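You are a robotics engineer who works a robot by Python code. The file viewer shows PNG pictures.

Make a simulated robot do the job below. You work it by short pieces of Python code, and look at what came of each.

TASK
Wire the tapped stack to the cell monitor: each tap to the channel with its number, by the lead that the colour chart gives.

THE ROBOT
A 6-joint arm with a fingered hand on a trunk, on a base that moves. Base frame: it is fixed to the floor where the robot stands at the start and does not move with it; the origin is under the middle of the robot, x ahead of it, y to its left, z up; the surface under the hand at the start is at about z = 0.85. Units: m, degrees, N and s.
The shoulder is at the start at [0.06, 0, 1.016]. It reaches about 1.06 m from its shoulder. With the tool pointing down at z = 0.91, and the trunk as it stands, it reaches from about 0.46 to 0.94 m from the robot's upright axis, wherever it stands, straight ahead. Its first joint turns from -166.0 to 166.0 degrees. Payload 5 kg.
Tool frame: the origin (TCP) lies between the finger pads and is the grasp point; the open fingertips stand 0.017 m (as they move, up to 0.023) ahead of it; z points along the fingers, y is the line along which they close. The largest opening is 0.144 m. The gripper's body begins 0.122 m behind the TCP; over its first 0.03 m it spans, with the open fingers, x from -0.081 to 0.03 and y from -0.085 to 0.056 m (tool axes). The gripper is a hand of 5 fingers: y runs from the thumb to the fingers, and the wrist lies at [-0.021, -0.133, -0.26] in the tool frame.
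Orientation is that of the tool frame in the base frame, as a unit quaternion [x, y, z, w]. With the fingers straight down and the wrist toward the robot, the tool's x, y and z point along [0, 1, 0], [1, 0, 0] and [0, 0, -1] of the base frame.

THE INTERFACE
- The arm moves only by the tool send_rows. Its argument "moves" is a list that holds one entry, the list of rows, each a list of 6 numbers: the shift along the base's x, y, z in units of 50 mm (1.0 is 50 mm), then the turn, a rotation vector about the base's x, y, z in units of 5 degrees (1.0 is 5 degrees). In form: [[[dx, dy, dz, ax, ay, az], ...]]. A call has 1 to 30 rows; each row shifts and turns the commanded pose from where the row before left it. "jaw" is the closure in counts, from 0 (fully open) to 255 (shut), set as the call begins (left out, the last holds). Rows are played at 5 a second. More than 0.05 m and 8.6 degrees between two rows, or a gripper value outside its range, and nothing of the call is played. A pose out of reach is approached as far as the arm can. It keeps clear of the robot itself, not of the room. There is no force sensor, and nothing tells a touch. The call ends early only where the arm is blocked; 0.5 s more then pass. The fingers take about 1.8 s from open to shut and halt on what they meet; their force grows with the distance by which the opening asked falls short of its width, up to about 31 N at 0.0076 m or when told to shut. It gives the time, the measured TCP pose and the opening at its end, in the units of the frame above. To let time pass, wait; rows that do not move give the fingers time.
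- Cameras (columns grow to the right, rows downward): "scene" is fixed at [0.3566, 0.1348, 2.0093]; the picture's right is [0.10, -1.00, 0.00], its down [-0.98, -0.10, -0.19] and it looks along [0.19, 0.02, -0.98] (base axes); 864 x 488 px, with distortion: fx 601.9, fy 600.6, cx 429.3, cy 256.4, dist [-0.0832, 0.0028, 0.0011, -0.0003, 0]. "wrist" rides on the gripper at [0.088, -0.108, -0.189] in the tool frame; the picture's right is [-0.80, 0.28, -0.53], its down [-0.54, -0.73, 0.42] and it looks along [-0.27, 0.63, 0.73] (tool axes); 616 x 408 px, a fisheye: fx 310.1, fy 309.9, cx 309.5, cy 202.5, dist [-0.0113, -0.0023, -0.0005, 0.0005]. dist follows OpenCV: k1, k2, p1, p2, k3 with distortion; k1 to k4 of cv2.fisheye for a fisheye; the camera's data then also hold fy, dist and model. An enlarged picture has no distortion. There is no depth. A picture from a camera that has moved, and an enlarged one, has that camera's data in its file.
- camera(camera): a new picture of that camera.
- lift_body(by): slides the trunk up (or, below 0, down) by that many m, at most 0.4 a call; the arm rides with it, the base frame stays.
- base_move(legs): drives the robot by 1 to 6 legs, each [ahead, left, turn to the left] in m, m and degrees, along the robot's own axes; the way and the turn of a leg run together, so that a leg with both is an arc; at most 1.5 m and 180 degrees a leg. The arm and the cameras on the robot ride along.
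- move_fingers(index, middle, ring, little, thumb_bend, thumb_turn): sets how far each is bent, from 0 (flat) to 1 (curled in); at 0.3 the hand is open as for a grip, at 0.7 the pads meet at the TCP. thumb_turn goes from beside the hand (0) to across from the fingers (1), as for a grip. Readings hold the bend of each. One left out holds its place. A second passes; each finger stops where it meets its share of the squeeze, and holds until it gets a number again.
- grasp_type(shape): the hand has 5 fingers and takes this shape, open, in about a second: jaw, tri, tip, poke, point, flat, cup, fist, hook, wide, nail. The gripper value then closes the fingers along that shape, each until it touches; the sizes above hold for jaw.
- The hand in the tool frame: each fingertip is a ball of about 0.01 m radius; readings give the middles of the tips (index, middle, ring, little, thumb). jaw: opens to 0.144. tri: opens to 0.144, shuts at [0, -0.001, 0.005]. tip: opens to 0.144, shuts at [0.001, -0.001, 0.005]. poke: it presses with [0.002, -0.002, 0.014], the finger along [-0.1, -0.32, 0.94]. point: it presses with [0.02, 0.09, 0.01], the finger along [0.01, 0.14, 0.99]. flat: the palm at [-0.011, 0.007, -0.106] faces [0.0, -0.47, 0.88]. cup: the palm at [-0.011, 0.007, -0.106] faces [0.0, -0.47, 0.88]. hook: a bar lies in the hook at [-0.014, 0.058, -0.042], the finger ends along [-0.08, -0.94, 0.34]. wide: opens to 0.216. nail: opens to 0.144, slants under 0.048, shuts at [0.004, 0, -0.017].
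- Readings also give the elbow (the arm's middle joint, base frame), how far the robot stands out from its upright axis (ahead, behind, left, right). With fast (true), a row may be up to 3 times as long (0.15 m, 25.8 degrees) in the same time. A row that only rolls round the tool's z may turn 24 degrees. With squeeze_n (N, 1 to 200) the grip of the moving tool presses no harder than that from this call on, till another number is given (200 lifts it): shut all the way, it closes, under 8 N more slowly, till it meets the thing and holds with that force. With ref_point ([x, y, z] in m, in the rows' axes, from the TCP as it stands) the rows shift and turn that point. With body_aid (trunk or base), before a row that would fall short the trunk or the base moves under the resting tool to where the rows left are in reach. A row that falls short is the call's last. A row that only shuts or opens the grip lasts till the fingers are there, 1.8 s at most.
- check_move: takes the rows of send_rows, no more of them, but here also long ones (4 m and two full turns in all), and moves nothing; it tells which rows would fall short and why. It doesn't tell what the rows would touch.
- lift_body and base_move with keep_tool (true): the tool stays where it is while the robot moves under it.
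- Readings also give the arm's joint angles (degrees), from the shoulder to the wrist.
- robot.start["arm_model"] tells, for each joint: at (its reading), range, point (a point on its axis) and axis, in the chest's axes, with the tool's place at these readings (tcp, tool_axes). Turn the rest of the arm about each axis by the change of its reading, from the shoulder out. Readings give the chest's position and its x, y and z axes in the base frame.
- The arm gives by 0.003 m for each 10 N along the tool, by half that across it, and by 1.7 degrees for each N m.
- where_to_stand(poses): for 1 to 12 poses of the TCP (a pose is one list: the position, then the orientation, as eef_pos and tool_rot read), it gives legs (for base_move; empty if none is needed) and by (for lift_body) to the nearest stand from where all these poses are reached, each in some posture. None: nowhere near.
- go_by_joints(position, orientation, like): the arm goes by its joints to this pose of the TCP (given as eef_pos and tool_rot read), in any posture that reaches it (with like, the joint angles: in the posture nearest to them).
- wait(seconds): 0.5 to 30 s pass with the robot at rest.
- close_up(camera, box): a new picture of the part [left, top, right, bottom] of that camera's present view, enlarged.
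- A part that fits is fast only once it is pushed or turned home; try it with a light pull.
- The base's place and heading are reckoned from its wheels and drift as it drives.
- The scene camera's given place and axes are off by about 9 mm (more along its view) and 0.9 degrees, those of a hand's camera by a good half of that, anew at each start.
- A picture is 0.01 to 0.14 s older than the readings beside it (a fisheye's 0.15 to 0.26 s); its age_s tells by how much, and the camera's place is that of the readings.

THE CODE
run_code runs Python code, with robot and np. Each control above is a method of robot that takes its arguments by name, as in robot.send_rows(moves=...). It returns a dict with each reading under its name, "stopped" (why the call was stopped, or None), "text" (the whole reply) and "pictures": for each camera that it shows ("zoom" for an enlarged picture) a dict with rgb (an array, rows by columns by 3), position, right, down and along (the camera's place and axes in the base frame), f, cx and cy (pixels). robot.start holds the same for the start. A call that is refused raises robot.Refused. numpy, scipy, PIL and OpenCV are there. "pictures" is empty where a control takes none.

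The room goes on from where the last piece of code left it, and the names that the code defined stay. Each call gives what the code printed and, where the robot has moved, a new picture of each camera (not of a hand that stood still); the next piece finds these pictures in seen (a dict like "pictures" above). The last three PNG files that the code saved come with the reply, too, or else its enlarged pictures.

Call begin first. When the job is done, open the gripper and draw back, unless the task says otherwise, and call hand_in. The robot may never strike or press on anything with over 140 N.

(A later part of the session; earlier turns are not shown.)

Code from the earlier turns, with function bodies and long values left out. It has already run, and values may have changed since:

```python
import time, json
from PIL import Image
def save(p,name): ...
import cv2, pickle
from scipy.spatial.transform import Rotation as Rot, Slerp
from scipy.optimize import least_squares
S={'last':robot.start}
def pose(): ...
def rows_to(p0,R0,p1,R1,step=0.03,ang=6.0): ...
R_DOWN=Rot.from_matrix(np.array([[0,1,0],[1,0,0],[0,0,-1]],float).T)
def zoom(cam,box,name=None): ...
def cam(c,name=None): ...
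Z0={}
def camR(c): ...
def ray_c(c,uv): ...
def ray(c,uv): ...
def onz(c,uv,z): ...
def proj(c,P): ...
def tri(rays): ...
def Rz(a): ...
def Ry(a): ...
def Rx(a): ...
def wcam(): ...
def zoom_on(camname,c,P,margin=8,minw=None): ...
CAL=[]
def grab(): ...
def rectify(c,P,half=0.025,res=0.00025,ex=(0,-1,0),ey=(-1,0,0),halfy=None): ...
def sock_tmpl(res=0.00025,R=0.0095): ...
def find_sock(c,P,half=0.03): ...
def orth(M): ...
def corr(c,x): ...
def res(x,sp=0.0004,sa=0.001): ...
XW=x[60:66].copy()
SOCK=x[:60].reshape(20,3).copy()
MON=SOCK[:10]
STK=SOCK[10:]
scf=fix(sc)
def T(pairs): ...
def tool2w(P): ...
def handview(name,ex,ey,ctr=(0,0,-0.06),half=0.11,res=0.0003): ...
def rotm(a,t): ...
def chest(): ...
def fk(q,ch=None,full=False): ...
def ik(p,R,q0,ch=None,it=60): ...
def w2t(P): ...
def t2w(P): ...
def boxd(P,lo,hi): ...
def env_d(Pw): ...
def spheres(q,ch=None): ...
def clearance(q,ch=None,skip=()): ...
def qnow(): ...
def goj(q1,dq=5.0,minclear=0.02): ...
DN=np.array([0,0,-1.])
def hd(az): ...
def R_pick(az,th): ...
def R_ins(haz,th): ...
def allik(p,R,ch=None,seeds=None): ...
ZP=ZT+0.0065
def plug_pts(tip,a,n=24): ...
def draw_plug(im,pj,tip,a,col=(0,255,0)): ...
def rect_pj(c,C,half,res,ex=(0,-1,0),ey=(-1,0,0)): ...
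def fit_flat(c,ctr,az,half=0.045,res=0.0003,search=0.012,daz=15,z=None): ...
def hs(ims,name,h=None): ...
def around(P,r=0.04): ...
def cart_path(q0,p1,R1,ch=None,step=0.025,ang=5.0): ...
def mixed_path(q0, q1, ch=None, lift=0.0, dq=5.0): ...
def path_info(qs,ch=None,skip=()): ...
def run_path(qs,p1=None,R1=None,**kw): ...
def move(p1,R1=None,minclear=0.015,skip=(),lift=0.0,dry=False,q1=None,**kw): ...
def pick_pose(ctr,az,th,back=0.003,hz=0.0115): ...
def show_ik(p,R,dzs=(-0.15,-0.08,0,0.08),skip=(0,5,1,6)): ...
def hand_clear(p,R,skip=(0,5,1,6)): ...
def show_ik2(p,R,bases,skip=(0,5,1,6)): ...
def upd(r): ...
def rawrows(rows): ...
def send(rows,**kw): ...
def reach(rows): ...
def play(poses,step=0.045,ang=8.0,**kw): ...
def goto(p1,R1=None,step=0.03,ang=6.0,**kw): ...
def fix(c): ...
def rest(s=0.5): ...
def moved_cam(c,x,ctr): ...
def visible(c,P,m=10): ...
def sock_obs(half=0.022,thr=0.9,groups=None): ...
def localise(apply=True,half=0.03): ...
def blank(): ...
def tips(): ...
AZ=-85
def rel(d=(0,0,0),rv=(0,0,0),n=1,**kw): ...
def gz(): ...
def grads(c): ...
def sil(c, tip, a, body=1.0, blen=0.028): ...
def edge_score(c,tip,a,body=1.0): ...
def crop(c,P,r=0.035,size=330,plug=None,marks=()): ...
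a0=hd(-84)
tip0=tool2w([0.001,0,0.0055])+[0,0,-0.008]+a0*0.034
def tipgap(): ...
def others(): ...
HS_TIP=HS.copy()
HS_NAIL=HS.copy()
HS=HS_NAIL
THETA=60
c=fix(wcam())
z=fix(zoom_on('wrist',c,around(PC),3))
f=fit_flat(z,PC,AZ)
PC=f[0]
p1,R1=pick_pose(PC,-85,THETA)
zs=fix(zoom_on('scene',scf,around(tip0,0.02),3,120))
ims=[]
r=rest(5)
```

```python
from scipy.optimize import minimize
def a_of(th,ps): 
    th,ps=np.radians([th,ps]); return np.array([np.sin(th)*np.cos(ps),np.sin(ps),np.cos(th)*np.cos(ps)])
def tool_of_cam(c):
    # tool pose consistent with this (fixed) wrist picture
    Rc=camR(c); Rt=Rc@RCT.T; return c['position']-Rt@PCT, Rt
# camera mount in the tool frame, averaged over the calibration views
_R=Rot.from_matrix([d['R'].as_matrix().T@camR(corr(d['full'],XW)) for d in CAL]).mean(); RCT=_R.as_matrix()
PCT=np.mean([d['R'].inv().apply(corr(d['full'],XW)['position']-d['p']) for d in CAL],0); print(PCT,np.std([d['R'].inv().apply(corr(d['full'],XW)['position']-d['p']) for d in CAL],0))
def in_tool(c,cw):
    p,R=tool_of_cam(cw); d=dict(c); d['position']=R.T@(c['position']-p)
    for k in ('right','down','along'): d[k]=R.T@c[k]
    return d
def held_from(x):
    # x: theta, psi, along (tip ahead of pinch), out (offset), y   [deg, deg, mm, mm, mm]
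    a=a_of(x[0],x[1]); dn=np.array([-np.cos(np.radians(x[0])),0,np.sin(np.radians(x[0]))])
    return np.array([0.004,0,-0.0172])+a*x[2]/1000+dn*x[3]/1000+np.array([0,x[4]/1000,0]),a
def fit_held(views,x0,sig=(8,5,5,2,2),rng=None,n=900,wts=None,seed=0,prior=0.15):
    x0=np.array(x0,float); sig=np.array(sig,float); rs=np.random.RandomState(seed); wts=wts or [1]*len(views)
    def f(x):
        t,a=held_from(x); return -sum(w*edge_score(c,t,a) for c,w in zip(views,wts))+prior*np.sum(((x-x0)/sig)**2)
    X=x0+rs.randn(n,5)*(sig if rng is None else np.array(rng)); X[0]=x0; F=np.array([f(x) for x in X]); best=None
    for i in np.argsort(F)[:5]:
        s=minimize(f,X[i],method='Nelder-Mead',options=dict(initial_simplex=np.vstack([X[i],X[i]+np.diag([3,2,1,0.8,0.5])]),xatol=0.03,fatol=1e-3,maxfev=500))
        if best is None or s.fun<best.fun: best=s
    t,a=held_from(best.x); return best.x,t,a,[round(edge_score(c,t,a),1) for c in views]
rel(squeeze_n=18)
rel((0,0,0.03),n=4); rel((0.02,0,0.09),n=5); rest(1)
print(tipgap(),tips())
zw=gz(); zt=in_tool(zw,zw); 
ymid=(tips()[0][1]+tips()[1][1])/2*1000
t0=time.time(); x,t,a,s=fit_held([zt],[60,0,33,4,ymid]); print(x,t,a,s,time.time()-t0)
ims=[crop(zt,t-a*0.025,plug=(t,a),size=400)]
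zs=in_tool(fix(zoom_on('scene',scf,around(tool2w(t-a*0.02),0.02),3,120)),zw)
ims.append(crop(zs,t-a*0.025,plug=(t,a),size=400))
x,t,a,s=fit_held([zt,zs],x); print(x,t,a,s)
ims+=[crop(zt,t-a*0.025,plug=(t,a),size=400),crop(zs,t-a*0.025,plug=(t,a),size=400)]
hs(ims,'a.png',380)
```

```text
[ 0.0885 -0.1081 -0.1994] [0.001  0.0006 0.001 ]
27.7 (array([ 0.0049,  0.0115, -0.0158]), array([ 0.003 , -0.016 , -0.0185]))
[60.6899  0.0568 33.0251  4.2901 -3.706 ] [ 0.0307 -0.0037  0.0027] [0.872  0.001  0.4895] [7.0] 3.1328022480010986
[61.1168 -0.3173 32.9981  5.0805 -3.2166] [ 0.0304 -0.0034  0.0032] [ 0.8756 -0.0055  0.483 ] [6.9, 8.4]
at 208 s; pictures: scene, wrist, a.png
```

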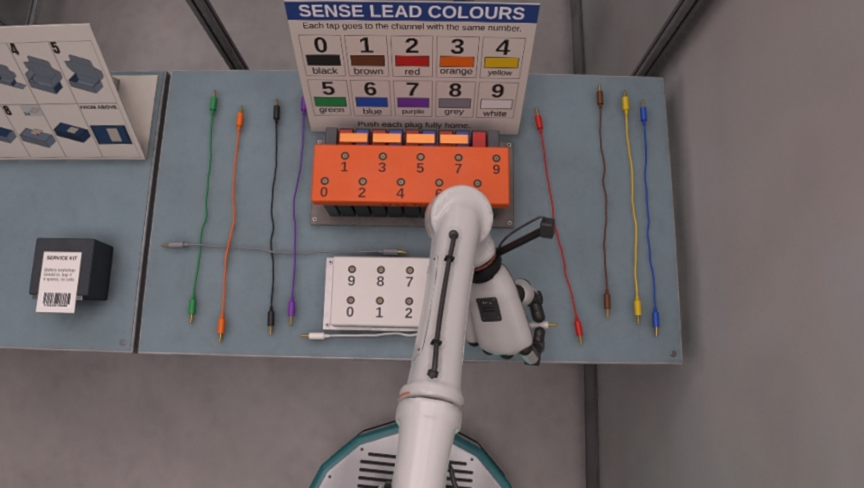

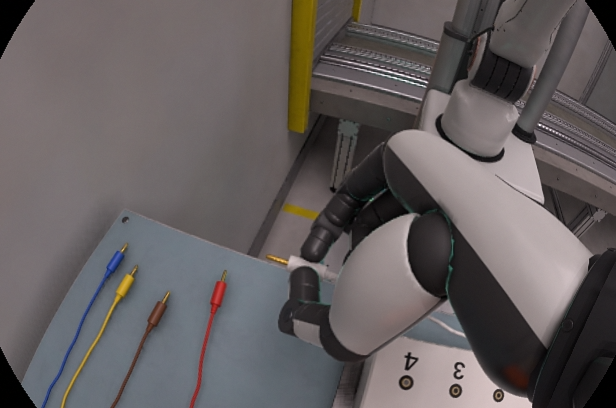

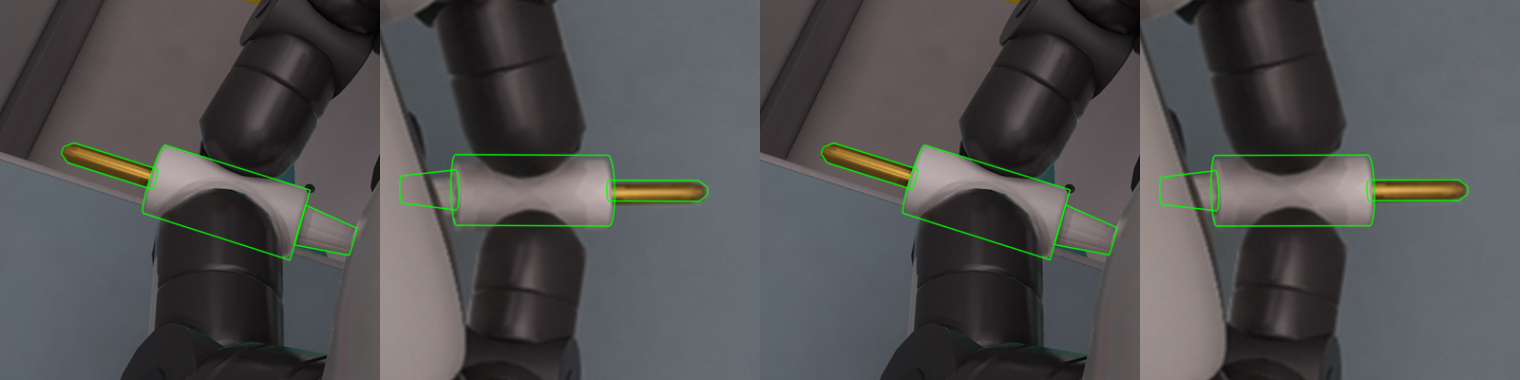

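```python
HELD={'x':x,'t':t,'a':a}
for H in (HS_TIP,HS_NAIL): H[24]=(0.093,-0.117,-0.21,0.022)
def ins_pose(P,haz,height,t=None,a=None):
    t=HELD['t'] if t is None else t; a=HELD['a'] if a is None else a
    y=np.array([0,1.,0]); y=y-a*(y@a); y/=np.linalg.norm(y); h=np.cross(y,a)
    hw=hd(haz); M=np.array([DN,hw,np.cross(DN,hw)]).T@np.array([a,h,np.cross(a,h)])
    R=Rot.from_matrix(M); return np.array(P)+[0,0,height]-R.apply(t),R
B=[(-0.1,0.15,-0.12),(-0.1,0.15,0),(-0.1,0.15,0.12)]
for az in (5,25,45):
    print('pick',az); show_ik2(*pick_pose(t2w([0.66,0.46,0]),az,60),B)
for h in (130,160,200,220):
    print('m9',h); show_ik2(*ins_pose(MON[9],h,-0.018),B)
for h in (90,110,130):
    print('s9',h); show_ik2(*ins_pose(STK[9],h,-0.018),B)
for az in (-40,0,45,90):
    print('high',az); show_ik2(t2w([0.7,0.46,1.32]),R_pick(az,60),B[1:2])
```

```text
pick 5
   (-0.1, 0.15, -0.12) [([-44, 48, 54, -78, 103, 113], (0.0079, 'table', 14))]
   (-0.1, 0.15, 0) [([-44, 53, 61, -75, 92, 128], (0.0079, 'table', 14))]
   (-0.1, 0.15, 0.12) [([-44, 64, 60, -74, 84, 138], (0.0079, 'table', 14))]
pick 25
   (-0.1, 0.15, -0.12) [([-42, 35, 75, -71, 76, 116], (0.0079, 'table', 14))]
   (-0.1, 0.15, 0) [([-42, 42, 81, -74, 66, 131], (0.0079, 'table', 14))]
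   (-0.1, 0.15, 0.12) [([-42, 54, 80, -79, 60, 145], (0.0079, 'table', 14))]
pick 45
   (-0.1, 0.15, -0.12) [([-37, 27, 88, -65, 51, 111], (0.0079, 'table', 14))]
   (-0.1, 0.15, 0) [([-37, 35, 93, -76, 42, 131], (0.0079, 'table', 14))]
   (-0.1, 0.15, 0.12) [([-37, 47, 92, -91, 39, 151], (0.008, 'table', 14))]
m9 130
   (-0.1, 0.15, -0.12) [([-33, 2, 123, -108, 45, 34], (0.0244, 'mon', 7))]
   (-0.1, 0.15, 0) [([-33, 15, 127, -129, 51, 58], (0.0243, 'mon', 7))]
   (-0.1, 0.15, 0.12) [([-33, 32, 126, -145, 61, 74], (0.0243, 'mon', 7))]
m9 160
   (-0.1, 0.15, -0.12) [([-16, -7, 132, 157, 15, 121], (0.0243, 'mon', 7))]
   (-0.1, 0.15, 0) [([-16, 7, 138, 163, 38, 104], (0.0243, 'mon', 7))]
   (-0.1, 0.15, 0.12) [([-16, 28, 136, 159, 60, 94], (0.0243, 'mon', 7))]
m9 200
   (-0.1, 0.15, -0.12) [([6, 5, 119, 64, 69, 153], (0.0195, 'mon', 2))]
   (-0.1, 0.15, 0) [([6, 17, 124, 74, 68, 133], (0.0195, 'mon', 2))]
   (-0.1, 0.15, 0.12) [([6, 34, 123, 83, 71, 114], (0.0195, 'mon', 2))]
m9 220
   (-0.1, 0.15, -0.12) [([9, 16, 105, 42, 94, 142], (0.0081, 'mon', 24))]
   (-0.1, 0.15, 0) [([9, 27, 109, 48, 88, 129], (0.0081, 'mon', 24))]
   (-0.1, 0.15, 0.12) [([9, 41, 108, 53, 84, 118], (0.0081, 'mon', 24))]
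s9 90
   (-0.1, 0.15, -0.12) [([-10, 40, 58, -87, 69, -6], (0.0096, 'stack', 24))]
   (-0.1, 0.15, 0) [([-10, 43, 68, -94, 63, 13], (0.0096, 'stack', 24))]
   (-0.1, 0.15, 0.12) [([-10, 52, 71, -102, 61, 28], (0.0096, 'stack', 24))]
s9 110
   (-0.1, 0.15, -0.12) [([-5, 26, 78, -81, 39, 1], (0.0166, 'stack', 2))]
   (-0.1, 0.15, 0) [([-5, 32, 87, -103, 37, 28], (0.0166, 'stack', 2))]
   (-0.1, 0.15, 0.12) [([-5, 42, 90, -123, 40, 50], (0.0166, 'stack', 2))]
s9 130
   (-0.1, 0.15, -0.12) [([2, 19, 88, -54, 10, -20], (0.0166, 'stack', 2))]
   (-0.1, 0.15, 0) [([2, 26, 97, -149, 13, 74], (0.0166, 'stack', 2))]
   (-0.1, 0.15, 0.12) []
high -40
   (-0.1, 0.15, 0) []
high 0
   (-0.1, 0.15, 0) []
high 45
   (-0.1, 0.15, 0) []
high 90
   (-0.1, 0.15, 0) []
at 208 s; pictures: none, as the robot has not moved
```

```python
B=[(-0.1,0.15,0.16)]
for P in ([0.47,0.25,1.31],[0.6,0.46,1.31],[0.72,0.46,1.30]):
  for az,th in ((0,60),(45,60),(90,60),(45,90),(90,90)):
    print(P,az,th,end=''); show_ik2(t2w(P),R_pick(az,th),B)
print(qnow())
```

```text
[0.47, 0.25, 1.31] 0 60   (-0.1, 0.15, 0.16) [([-38, -3, 99, -81, 108, 107], (0.4205, 'stack', 11))]
[0.47, 0.25, 1.31] 45 60   (-0.1, 0.15, 0.16) [([-23, -22, 117, -48, 58, 77], (0.4036, 'stack', 10))]
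[0.47, 0.25, 1.31] 90 60   (-0.1, 0.15, 0.16) [([2, -15, 111, 18, 57, -21], (0.3831, 'stack', 12))]
[0.47, 0.25, 1.31] 45 90   (-0.1, 0.15, 0.16) [([-30, -2, 92, -65, 97, 48], (0.4007, 'stack', 2))]
[0.47, 0.25, 1.31] 90 90   (-0.1, 0.15, 0.16) [([-18, -12, 102, -31, 65, 4], (0.3956, 'stack', 2))]
[0.6, 0.46, 1.31] 0 60   (-0.1, 0.15, 0.16) [([-47, 44, 34, -100, 138, 82], (0.3455, 'sign2', 7))]
[0.6, 0.46, 1.31] 45 60   (-0.1, 0.15, 0.16) [([-41, 13, 80, -60, 72, 88], (0.3638, 'stack', 12))]
[0.6, 0.46, 1.31] 90 60   (-0.1, 0.15, 0.16) [([-24, 10, 84, -1, 47, 17], (0.3466, 'sign2', 2))]
[0.6, 0.46, 1.31] 45 90   (-0.1, 0.15, 0.16) [([-41, 57, 5, -96, 143, 13], (0.3611, 'sign2', 7)), ([-41, 50, 17, -89, 135, 23], (0.3609, 'sign2', 7))]
[0.6, 0.46, 1.31] 90 90   (-0.1, 0.15, 0.16) [([-35, 23, 61, -45, 78, 17], (0.329, 'sign2', 2))]
[0.72, 0.46, 1.3] 0 60   (-0.1, 0.15, 0.16) []
[0.72, 0.46, 1.3] 45 60   (-0.1, 0.15, 0.16) [([-34, 33, 54, -56, 73, 77], (0.2794, 'sign', 2))]
[0.72, 0.46, 1.3] 90 60   (-0.1, 0.15, 0.16) [([-20, 32, 55, -2, 56, 11], (0.2488, 'sign', 2))]
[0.72, 0.46, 1.3] 45 90   (-0.1, 0.15, 0.16) []
[0.72, 0.46, 1.3] 90 90   (-0.1, 0.15, 0.16) []
[  3.2  31.4   0.   80.3 -77.8 131.2 136.4]
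at 208 s; pictures: none, as the robot has not moved
```

```python
def trunk(by,keep=False):
    r=upd(robot.lift_body(by=float(by),keep_tool=keep))
    if r['stopped']: print('STOPPED',r['stopped'])
    return r
print(move(t2w([0.47,0.2,1.13]),R_pick(45,60),dry=True))
move(t2w([0.47,0.2,1.13]),R_pick(45,60)); rest(); print(tipgap())
ims=[cam('wrist')['rgb']]
trunk(0.15); print(pose()[0],tipgap())
move(t2w([0.47,0.28,1.34]),R_pick(55,60)); rest(2); print(tipgap(),qnow())
ims.append(cam('wrist')['rgb']); hs(ims[:1],'a.png')
```

```text
{'n': 26, 'clear': (0.0969, 'mon', 14), 'margin': 24.6, 'q6': 50.5, 'end': [-14, -24, 121, -41, 50, 70]}
25.4
[0.4513 0.2365 1.2796] 25.4
25.9 [-22.3 -21.8   0.  110.8 -38.2  58.1  60.4]
at 221 s; pictures: scene, wrist, a.png
```

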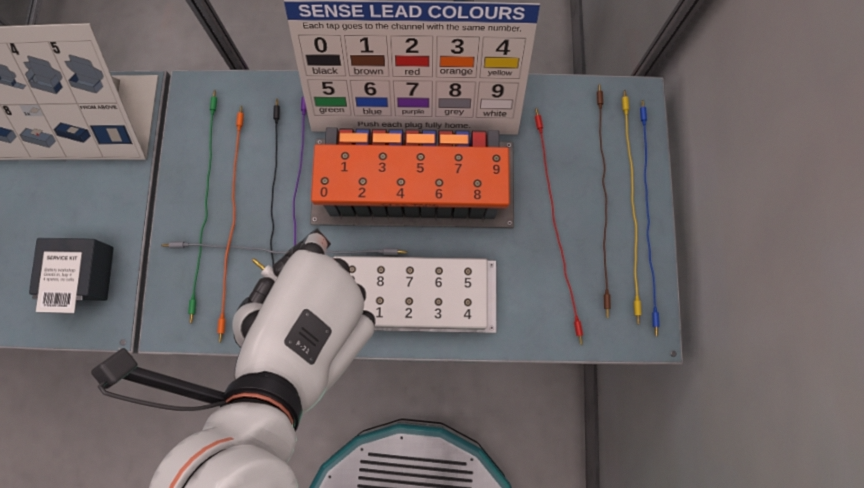

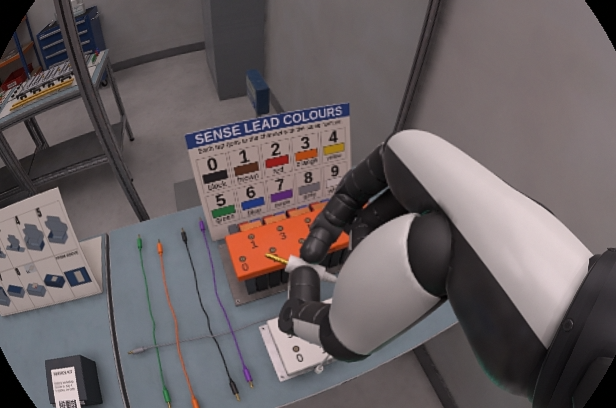

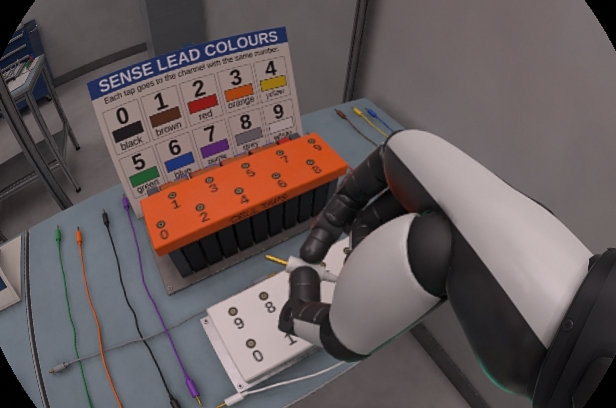

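```python
def held(x0=None,sig=(8,4,3,1.5,1.5),n=500,rng=None):
    zw=gz(); zt=in_tool(zw,zw); x0=HELD['x'] if x0 is None else x0
    x,t,a,s=fit_held([zt],x0,sig=sig,n=n,rng=rng); HELD.update(x=x,t=t,a=a); print('held',np.round(x,1),s,'gap',tipgap())
    return crop(zt,t-a*0.025,plug=(t,a),size=380)
ims=[held()]
move(t2w([0.72,0.49,1.34]),R_pick(50,60)); rest(3); ims.append(held())
ims.append(zoom('scene',[130,60,400,280])['rgb'])
hs(ims,'a.png',380)
```

```text
held [66.2  0.3 33.3  5.4 -4. ] [8.9] gap 25.9
held [66.1  6.  33.9  6.  -5. ] [8.1] gap 24.4
at 232 s; pictures: scene, wrist, a.png
```

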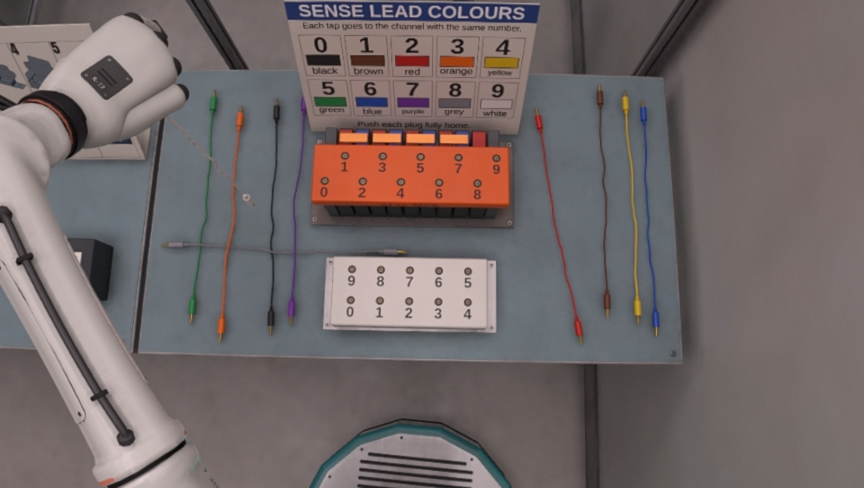

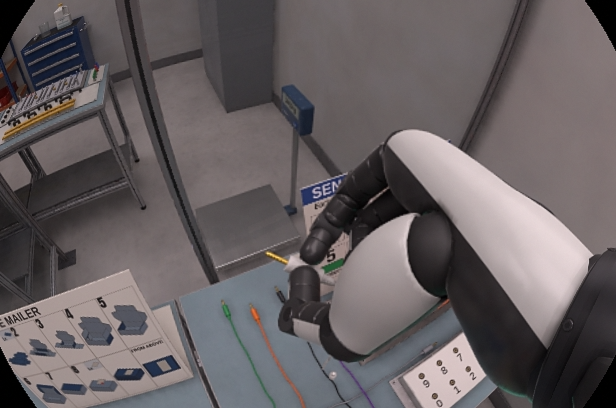

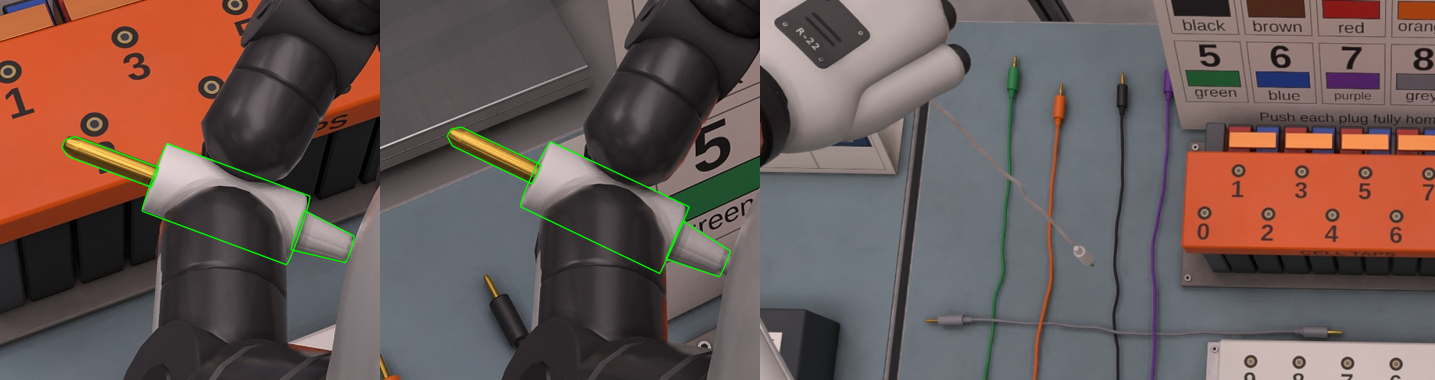

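```python
print(tips())
rel(squeeze_n=10); print(tipgap(),tips())
R=pose()[1]
move(t2w([0.73,0.49,1.28]),R); print(tipgap())
move(t2w([0.62,0.48,1.18]),R); print(tipgap())
move(t2w([0.52,0.47,1.02]),R); rest(); print(tipgap(),tips())
ims=[held()]
ims.append(zoom('scene',[130,100,400,320])['rgb'])
hs(ims,'a.png',380)
```

```text
(array([ 0.0054,  0.0087, -0.0155]), array([ 0.0054, -0.0157, -0.0166]))
26.1 (array([ 0.0042,  0.0095, -0.0146]), array([ 0.0044, -0.0163, -0.0186]))
26.1
24.7
24.7 (array([ 0.0042,  0.0095, -0.0146]), array([ 0.0041, -0.015 , -0.0175]))
held [64.5  5.  34.   5.8 -5. ] [7.7] gap 24.7
at 242 s; pictures: scene, wrist, a.png
```

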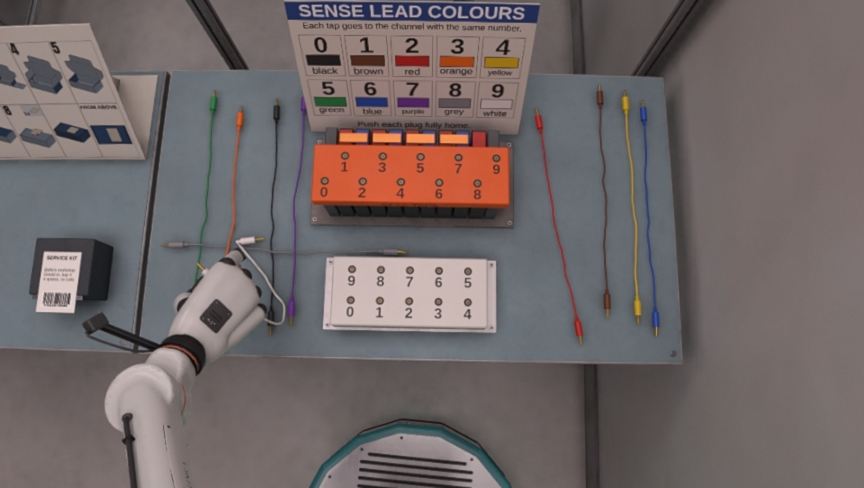

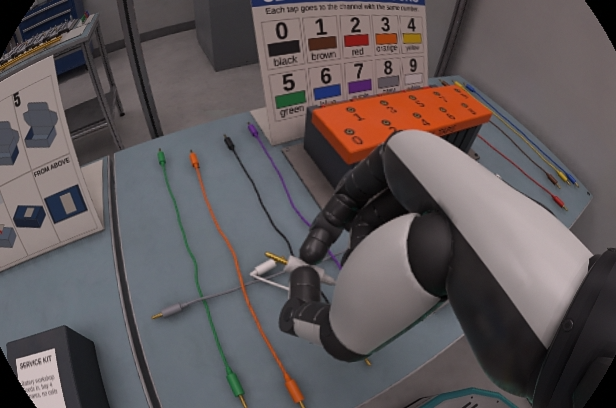

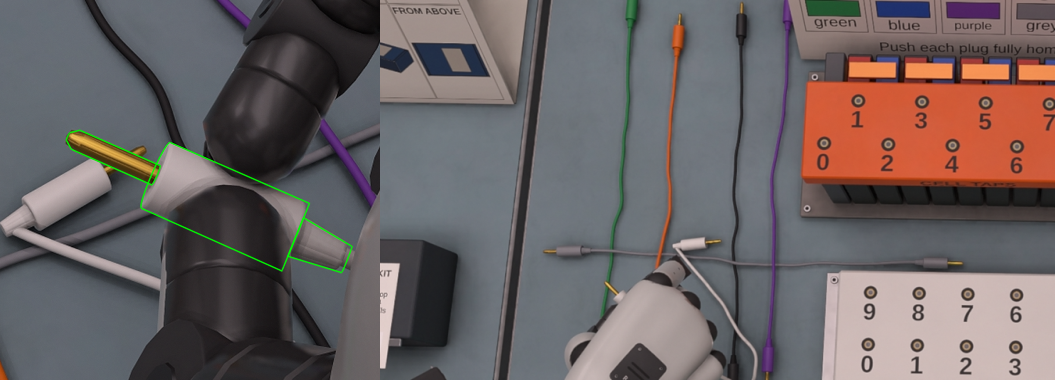

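```python
def boot_to(Pt,R,**kw): return move(t2w(Pt)-R.apply(HELD['t']-0.056*HELD['a']),R,**kw)
R=R_pick(60,60)
boot_to([0.41,0.465,1.12],R); print(tipgap())
boot_to([0.335,0.462,1.185],R); print(tipgap(),qnow())
boot_to([0.36,0.44,1.10],R); rest(); print(tipgap())
ims=[held()]
ims.append(zoom('scene',[160,200,360,350])['rgb'])
hs(ims,'a.png',380)
```

```text
25.0
25.7 [-59.7 -15.2   0.  128.4 -66.9  58.6 112.7]
24.6
held [65.3  5.9 33.9  6.  -4.7] [8.5] gap 24.6
at 247 s; pictures: scene, wrist, a.png
```

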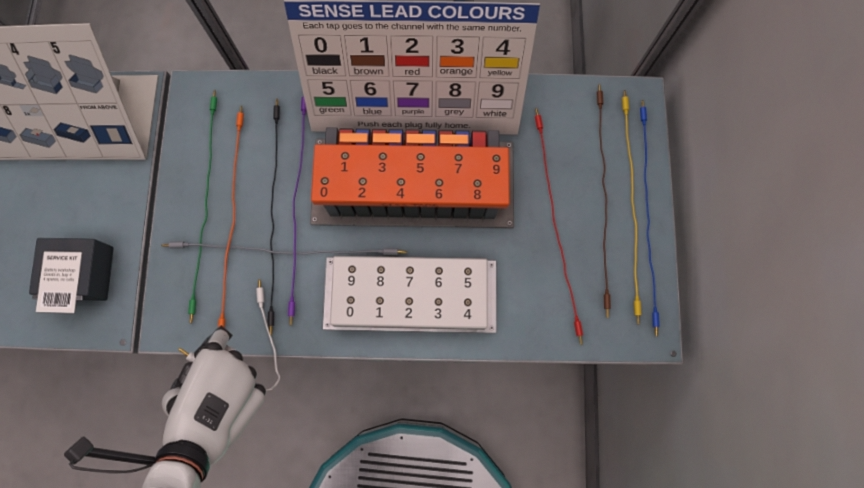

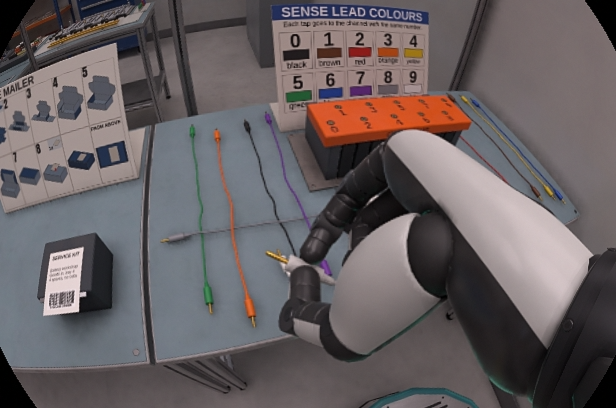

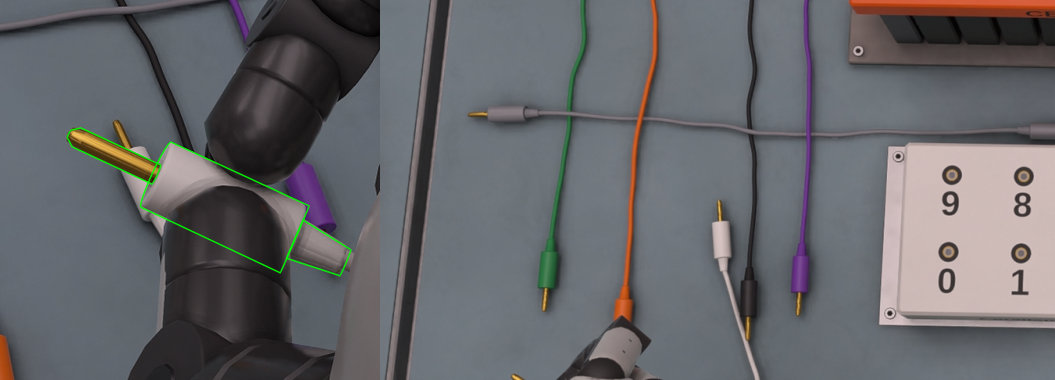

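```python
HAZ=195
p1,R1=ins_pose(MON[9],HAZ,0.07)
print(move(p1,R1,dry=True))
move(p1,R1); rest(); ims=[held()]
p1,R1=ins_pose(MON[9],HAZ,0.025); move(p1,R1); rest(); ims.append(held()); print(qnow())
localise(False)
ims.append(zoom('wrist',[200,180,380,360])['rgb'])
hs(ims,'a.png',400)
```

```text
{'n': 34, 'clear': (0.0894, 'mon', 1), 'margin': 12.1, 'q6': 45.1, 'end': [3, 22, 130, 93, 63, 113]}
held [65.2  4.2 34.3  6.3 -4.5] [7.0] gap 26.4
held [65.8  5.5 33.9  6.3 -4.6] [8.2] gap 25.3
[  3.1  29.2   0.  129.   95.6  67.3 105.2]
localise n 6 shift mm [ 0.7 -0.5  0.7] deg [ 0.04 -0.12 -0.09] rms 0.82
at 258 s; pictures: scene, wrist, a.png
```

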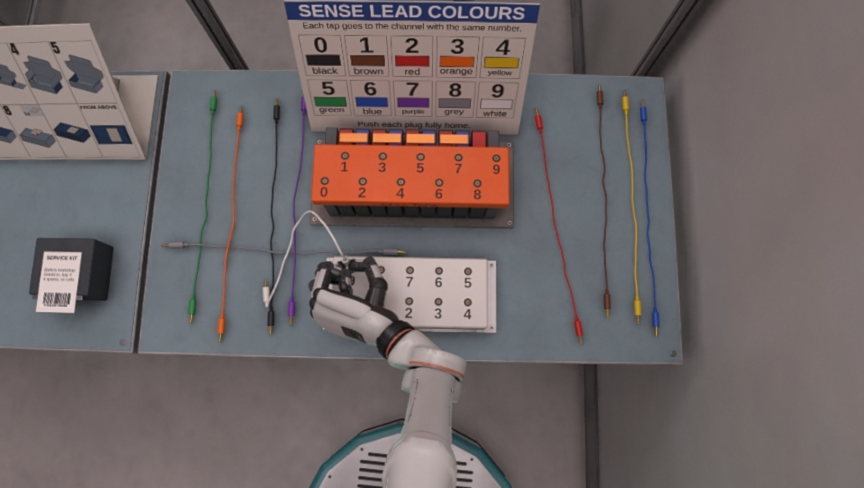

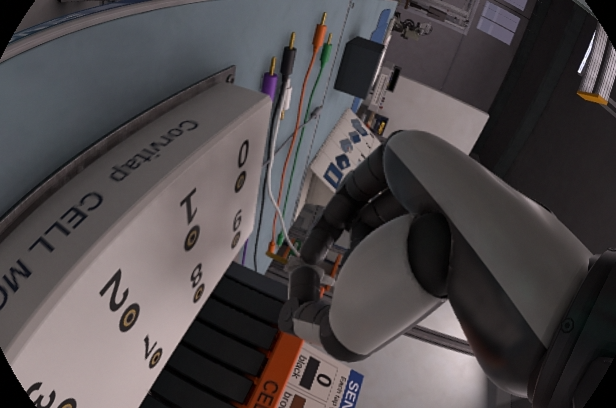

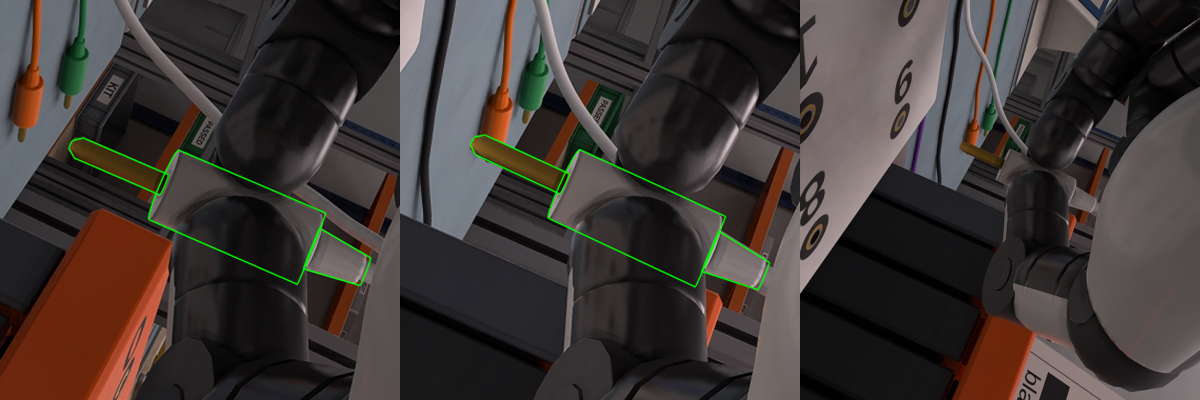

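```python
def upright(c,P,half=0.03,size=400,plug=None,marks=(),dz=0.012,ring=None):
    C=np.array(P)+[0,0,dz]; v=C-c['position']; v/=np.linalg.norm(v); ex=np.cross(v,[0,0,1.]); ex/=np.linalg.norm(ex); ey=np.cross(v,ex); res=2*half/size
    im,W=rectify(c,C,half,res,ex,ey); im=np.ascontiguousarray(im); pj=rect_pj(c,C,half,res,ex,ey)
    g=255*(im/255.)**0.7; im=np.ascontiguousarray(g.astype(np.uint8))
    if plug is not None: draw_plug(im,pj,*plug)
    for m in marks: cv2.drawMarker(im,tuple(np.round(pj(m)[0]).astype(int).tolist()),(255,0,0),cv2.MARKER_CROSS,9,1)
    if ring is not None:
        tt=np.linspace(0,2*np.pi,40); cv2.polylines(im,[(pj(ring+0.0076*np.c_[np.cos(tt),np.sin(tt),0*tt])*16).astype(np.int32)],True,(0,255,255),1,cv2.LINE_AA,4)
    return im
def look(k,thr=0.8,fit=True):
    """wrist view registered on the sockets; returns tip - socket (world), plug axis"""
    c=fix(wcam()); ctr=SOCK[k]
    z=fix(zoom('wrist',[232,207,335,310]))
    obs=[]; 
    g=[j for j in (range(10) if k<10 else range(10,20)) if j not in OCC and visible(c,SOCK[j])[0]]
    if g:
        z2=fix(zoom_on('wrist',c,SOCK[g],15,103))
        for j in g:
            for zz in (z,z2):
                if visible(zz,SOCK[j],40)[0]:
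                    uv,s,Q=find_sock(zz,SOCK[j],0.018)
                    if s>thr: obs.append((zz,j,uv,Q)); break
    def f(x): return np.concatenate([(proj(moved_cam(zz,x,ctr),SOCK[j])[0]-uv)/(0.4*zz['f']/600) for zz,j,uv,Q in obs]+[x[:3]/0.001,x[3:]/0.002])
    s=least_squares(f,np.zeros(6),x_scale=0.001,loss='soft_l1'); x=s.x
    zc=moved_cam(z,x,ctr); zt=in_tool(z,z)
    if fit:
        xx,t,a,sc_=fit_held([zt],HELD['x'],sig=(4,3,2,1,1),n=200); HELD.update(x=xx,t=t,a=a)
    else: sc_=None
    p,R=tool_of_cam(zc); tip=p+R@HELD['t']; a=R@HELD['a']; e=tip-SOCK[k]
    v=SOCK[k]-zc['position']; v[2]=0; v/=np.linalg.norm(v); l=np.cross([0,0,1],v)
    print('look socks',[int(o[1]) for o in obs],'reg',np.round(x[:3]*1000,1),'held',np.round(HELD['x'],1),sc_,'gap',tipgap(),'| err xyz',np.round(e*1000,1),'far,left',np.round([e@v*1000,e@l*1000],1),'tilt',np.round(np.degrees(a[:2]),1))
    S['look']=dict(zc=zc,tip=tip,a=a,e=e,v=v,l=l,p=p,R=R)
    return e,a
OCC=set()
def lookim(k,**kw):
    L=S['look']; return upright(L['zc'],SOCK[k],plug=(L['tip'],L['a']),ring=SOCK[k],**kw)
def sceneim(k,r=0.035,size=400,plug=True):
    L=S['look']; zs=fix(zoom_on('scene',scf,around(SOCK[k]+[0,0,0.02],0.02),3,120))
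    return crop(zs,SOCK[k]+[0,0,0.02],r,size,plug=(L['tip'],L['a']) if plug else None,marks=[SOCK[k]])
e,a=look(9)
rel(-e+[0,0,0.005],n=3); rest(); e,a=look(9)
hs([lookim(9),sceneim(9)],'a.png')
```

```text
look socks [0, 1, 2, 7, 8, 9] reg [ 0.8 -0.4  0.7] held [65.5  5.7 34.   6.3 -4.6] [7.7] gap 25.3 | err xyz [ 0.7  1.5 24.9] far,left [1.5 0.7] tilt [-0.7  1.7]
look socks [0, 1, 2, 7, 8, 9] reg [ 1.   0.3 -0.3] held [66.   5.2 34.   6.4 -4.5] [8.2] gap 25.3 | err xyz [-0.6 -0.5  5.9] far,left [-0.8 -0. ] tilt [-1.   1.2]
at 260 s; pictures: scene, wrist, a.png
```

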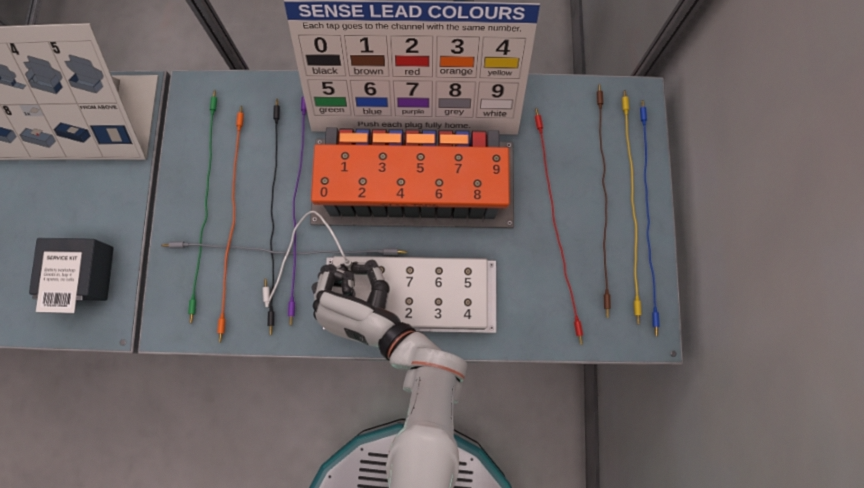

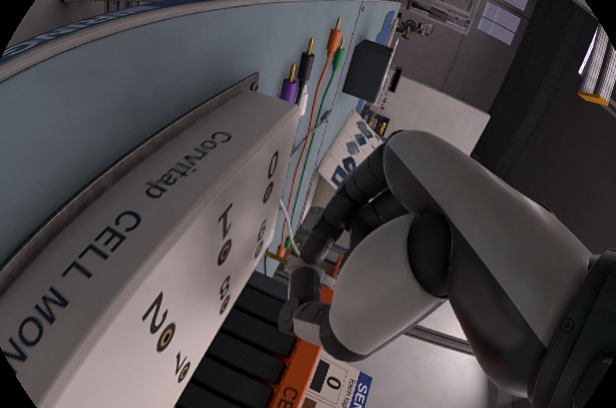

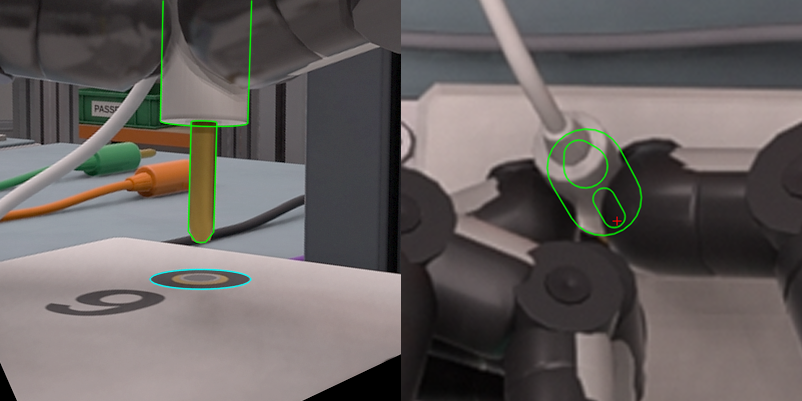

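```python
L=S['look']
zw=gz(); im=(255*(np.asarray(zw['rgb'])/255.)**0.6).astype(np.uint8)
a1=cv2.resize(im[200:440,70:560],None,fx=2.2,fy=2.2,interpolation=cv2.INTER_CUBIC)
Image.fromarray(a1).save('a.png')
# white plug as it lay at the start, scene camera
c=fix(Z0['plug']); a=hd(95); C=np.array([0.398,0.3852,ZP])
im,W=rectify(c,C,0.04,0.00008,-a,np.cross([0,0,1],a),halfy=0.012)
im=np.ascontiguousarray(im)
for s in (-32,-14,14,24): cv2.line(im,(int(500+s/0.08),0),(int(500+s/0.08),40),(0,255,0),1)
Image.fromarray(im).save('b.png'); print(zw['f'])
```

```text
1725.6
at 260 s; pictures: a.png, b.png
```

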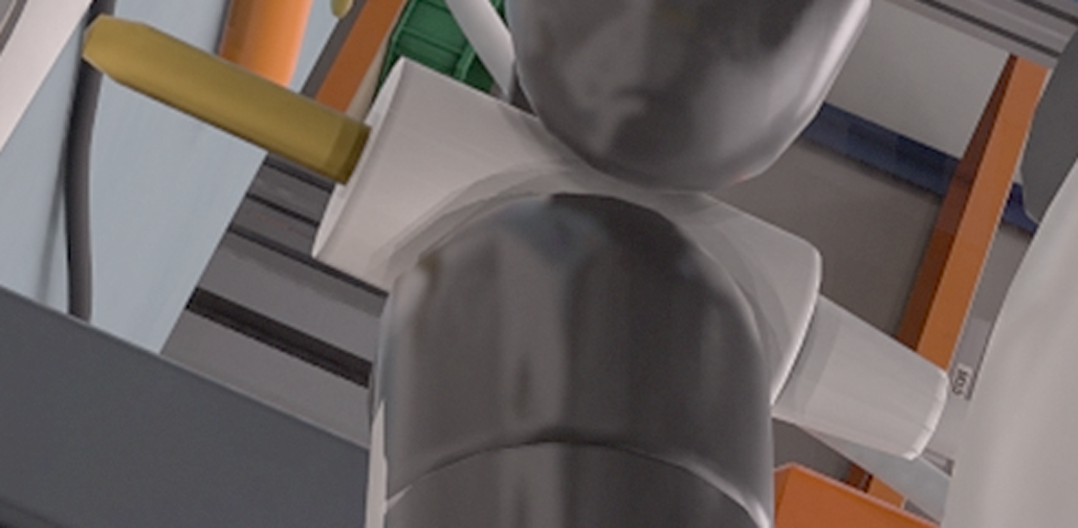

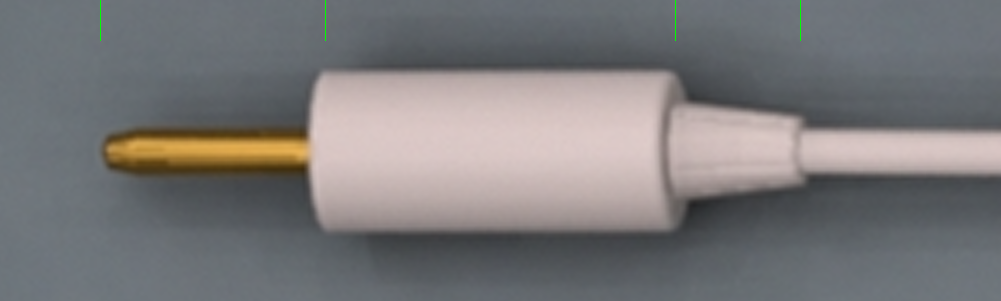

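```python
def plug_pts(tip,a,n=24):
    a=np.array(a,float); a/=np.linalg.norm(a); e1=np.cross(a,[0.3,0.2,1.0]); e1/=np.linalg.norm(e1); e2=np.cross(a,e1)
    t=np.linspace(0,2*np.pi,n,endpoint=False); C=np.cos(t)[:,None]*e1+np.sin(t)[:,None]*e2
    def cyl(*pr): return np.vstack([tip-a*s/1000+C*r/1000 for s,r in pr])
    return [cyl((0,1.1),(2.5,1.85),(18,1.85)),cyl((18,6.1),(18.4,6.5),(45.6,6.5),(46.5,5.7)),cyl((46.5,4.0),(55.6,2.75),(56,2.4))]
def model_edges(c,tip,a):
    v=c['position']-(tip-a*0.025); v/=np.linalg.norm(v); e=np.cross(a,v); e/=np.linalg.norm(e); f=np.cross(e,a)
    E=[]
    def ca_at(s): 
        w=c['position']-(tip-a*s/1000); w/=np.linalg.norm(w); return w@a
    def side(s,r,grp,w=1.0):
        for sg in (1,-1): E.append((tip-a*s/1000+sg*e*r/1000,sg*e,w,grp))
    def rim(s,r,sg,ts,nd,grp,w=1.0):
        for t in np.radians(ts):
            rad=e*np.sin(t)+sg*f*np.cos(t); tang=np.cross(a,rad); n=np.cross(tang,v); n/=np.linalg.norm(n)
            if n@a*nd<0: n=-n
            E.append((tip-a*s/1000+rad*r/1000,n,w,grp))
    ca=ca_at(18); top=ca<-0.8
    hid=6.5*max(0,-ca)/np.sqrt(1-ca*ca)
    for s in np.arange(3.5,17.1-hid,1.0): side(s,1.85,0)
    if hid<15:
        for s in (0.8,1.6): side(s,1.1+0.3*s,1,0.7)
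        rim(0,1.1,-1 if ca_at(0)>0 else 1,(-40,-15,15,40),1,2,1.5)
    for s in np.arange(19.5,45,1.5): side(s,6.5,3)
    ts=(-65,-55,-45,-35,-25,25,35,45,55,65)
    rim(18.1,6.25,-1 if ca>0 else 1,ts+((-12,0,12) if ca<0 else ()),1,4)
    cb=ca_at(46)
    if top: rim(46.0,6.2,-1,np.arange(-80,81,10),-1,5); rim(55.8,2.6,1,(-60,-30,0,30,60),-1,7,0.4)
    else:
        rim(46.3,6.0,1 if cb>0 else -1,(-65,-57,-49,49,57,65)+((-35,-20,0,20,35) if cb>0 else ()),-1,5)
        for s in np.arange(48,55.1,1.5): side(s,4.0-(s-46.5)*0.137,6,0.7)
        rim(55.9,2.55,1 if ca_at(56)>0 else -1,(-50,-25,0,25,50),-1,7,0.7)
    return np.array([x[0] for x in E]),np.array([x[1] for x in E]),np.array([x[2] for x in E]),np.array([x[3] for x in E])
def edge_obs(c,tip,a,rng):
    gx,gy=grads(c); P,N,Wt,G=model_edges(c,tip,a); n=len(P); uv=proj(c,np.vstack([P,P+N*0.001])); nr=uv[n:]-uv[:n]; nr/=np.linalg.norm(nr,axis=1)[:,None]; uv=uv[:n]
    d=np.arange(-rng,rng+0.01,0.25); tg=np.c_[-nr[:,1],nr[:,0]]; g=0
    for o in (-1.5,0,1.5):
        u=(uv[:,0:1]+nr[:,0:1]*d+tg[:,0:1]*o).astype(np.float32); v=(uv[:,1:2]+nr[:,1:2]*d+tg[:,1:2]*o).astype(np.float32)
        g=g+cv2.remap(gx,u,v,cv2.INTER_CUBIC)*nr[:,0,None,None]+cv2.remap(gy,u,v,cv2.INTER_CUBIC)*nr[:,1,None,None]
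    m=np.linalg.norm(g,axis=2)/3; i=np.argmax(m*np.exp(-0.5*(d/(1.2*rng))**2),1); ok=(i>0)&(i<len(d)-1); s=m[np.arange(n),i]
    w=Wt*ok*np.clip((s-6)/20,0,1)
    return uv+nr*d[i][:,None],nr,w,G
def refine(views,x0,prior=None,sig=(10,10,10,10,10),rngs=(6,4,3,2.5),wts=None,verbose=False):
    x=np.array(x0,float); prior=x.copy() if prior is None else np.array(prior,float); wts=wts or [1]*len(views)
    for rng in rngs:
        t,a=held_from(x); O=[edge_obs(c,t,a,rng) for c in views]; P0=[model_edges(c,t,a)[0] for c in views]
        def f(xx):
            t2,a2=held_from(xx); ax=np.cross(a,a2); Rm=Rot.from_rotvec(ax).as_matrix(); out=[]
            for c,o,P,w in zip(views,O,P0,wts): out.append(w*np.sqrt(o[2])*((proj(c,(P-t)@Rm.T+t2)-o[0])*o[1]).sum(1)/0.7)
            return np.concatenate(out+[(xx-prior)/np.array(sig)])
        s=least_squares(f,x,loss='cauchy'); x=s.x
    cov=np.linalg.inv(s.jac.T@s.jac+1e-9*np.eye(5))
    if verbose:
        for c,o in zip(views,O):
            t,a=held_from(x); o=edge_obs(c,t,a,2.5); P=model_edges(c,t,a)[0]; r=((o[0]-proj(c,P))*o[1]).sum(1)
            print({int(g):(round(float(np.median(r[(o[3]==g)&(o[2]>0.2)])),2),int(((o[3]==g)&(o[2]>0.2)).sum())) for g in np.unique(o[3]) if ((o[3]==g)&(o[2]>0.2)).any()})
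    return x,np.sqrt(np.diag(cov))
L=S['look']; zc=L['zc']; zt=in_tool(zc,zc)
zs0=fix(zoom_on('scene',scf,around(SOCK[9]+[0,0,0.02],0.02),3,120)); zs=in_tool(zs0,zc)
ims=[]
for x0 in (HELD['x'],HELD['x']+[0,0,0,3,1.5]):
    x,sd=refine([zt],x0,verbose=True); print(x,sd)
t,a=held_from(x); ims+=[crop(zt,t-a*0.027,plug=(t,a),size=500),crop(zs,t-a*0.027,0.025,plug=(t,a),size=500)]
x2,sd=refine([zt,zs],x,verbose=True); print(x2,sd); t,a=held_from(x2); ims+=[crop(zs,t-a*0.027,0.025,plug=(t,a),size=500)]
for xx in (x,x2): t,a=held_from(xx); print((L['p']+L['R']@t-SOCK[9])*1000,np.degrees((L['R']@a)[:2]))
hs(ims,'a.png')
```

```text
{0: (0.25, 28), 1: (-0.25, 4), 2: (0.13, 4), 3: (-0.25, 19), 4: (0.0, 11), 5: (0.25, 11), 6: (-0.25, 10), 7: (-0.25, 5)}
[70.3822  2.8296 33.8316  6.7747 -4.2258] [0.4579 0.2353 0.046  0.2464 0.1284]
{0: (0.75, 26), 1: (0.63, 4), 2: (-0.12, 4), 3: (0.25, 17), 4: (0.0, 13), 5: (0.5, 10), 6: (-0.37, 10), 7: (-0.25, 5)}
[66.1162  4.9978 34.1371  8.4258 -3.4205] [0.3609 0.1919 0.0455 0.2624 0.1378]
{0: (0.25, 28), 1: (-0.25, 4), 2: (0.0, 4), 3: (-0.25, 19), 4: (0.0, 13), 5: (0.25, 11), 6: (-0.25, 10), 7: (-0.75, 5)}
{3: (-1.0, 25), 4: (-0.5, 7), 5: (-0.25, 15), 7: (-0.5, 5)}
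[69.8089  3.1373 33.9017  6.3992 -4.4318] [0.3851 0.2001 0.033  0.1462 0.0782]
[1.0333 0.8517 5.5829] [-1.1023  0.8976]
[-2.524  -2.2667  5.6033] [-4.2096 -1.8111]
at 260 s; pictures: a.png
```

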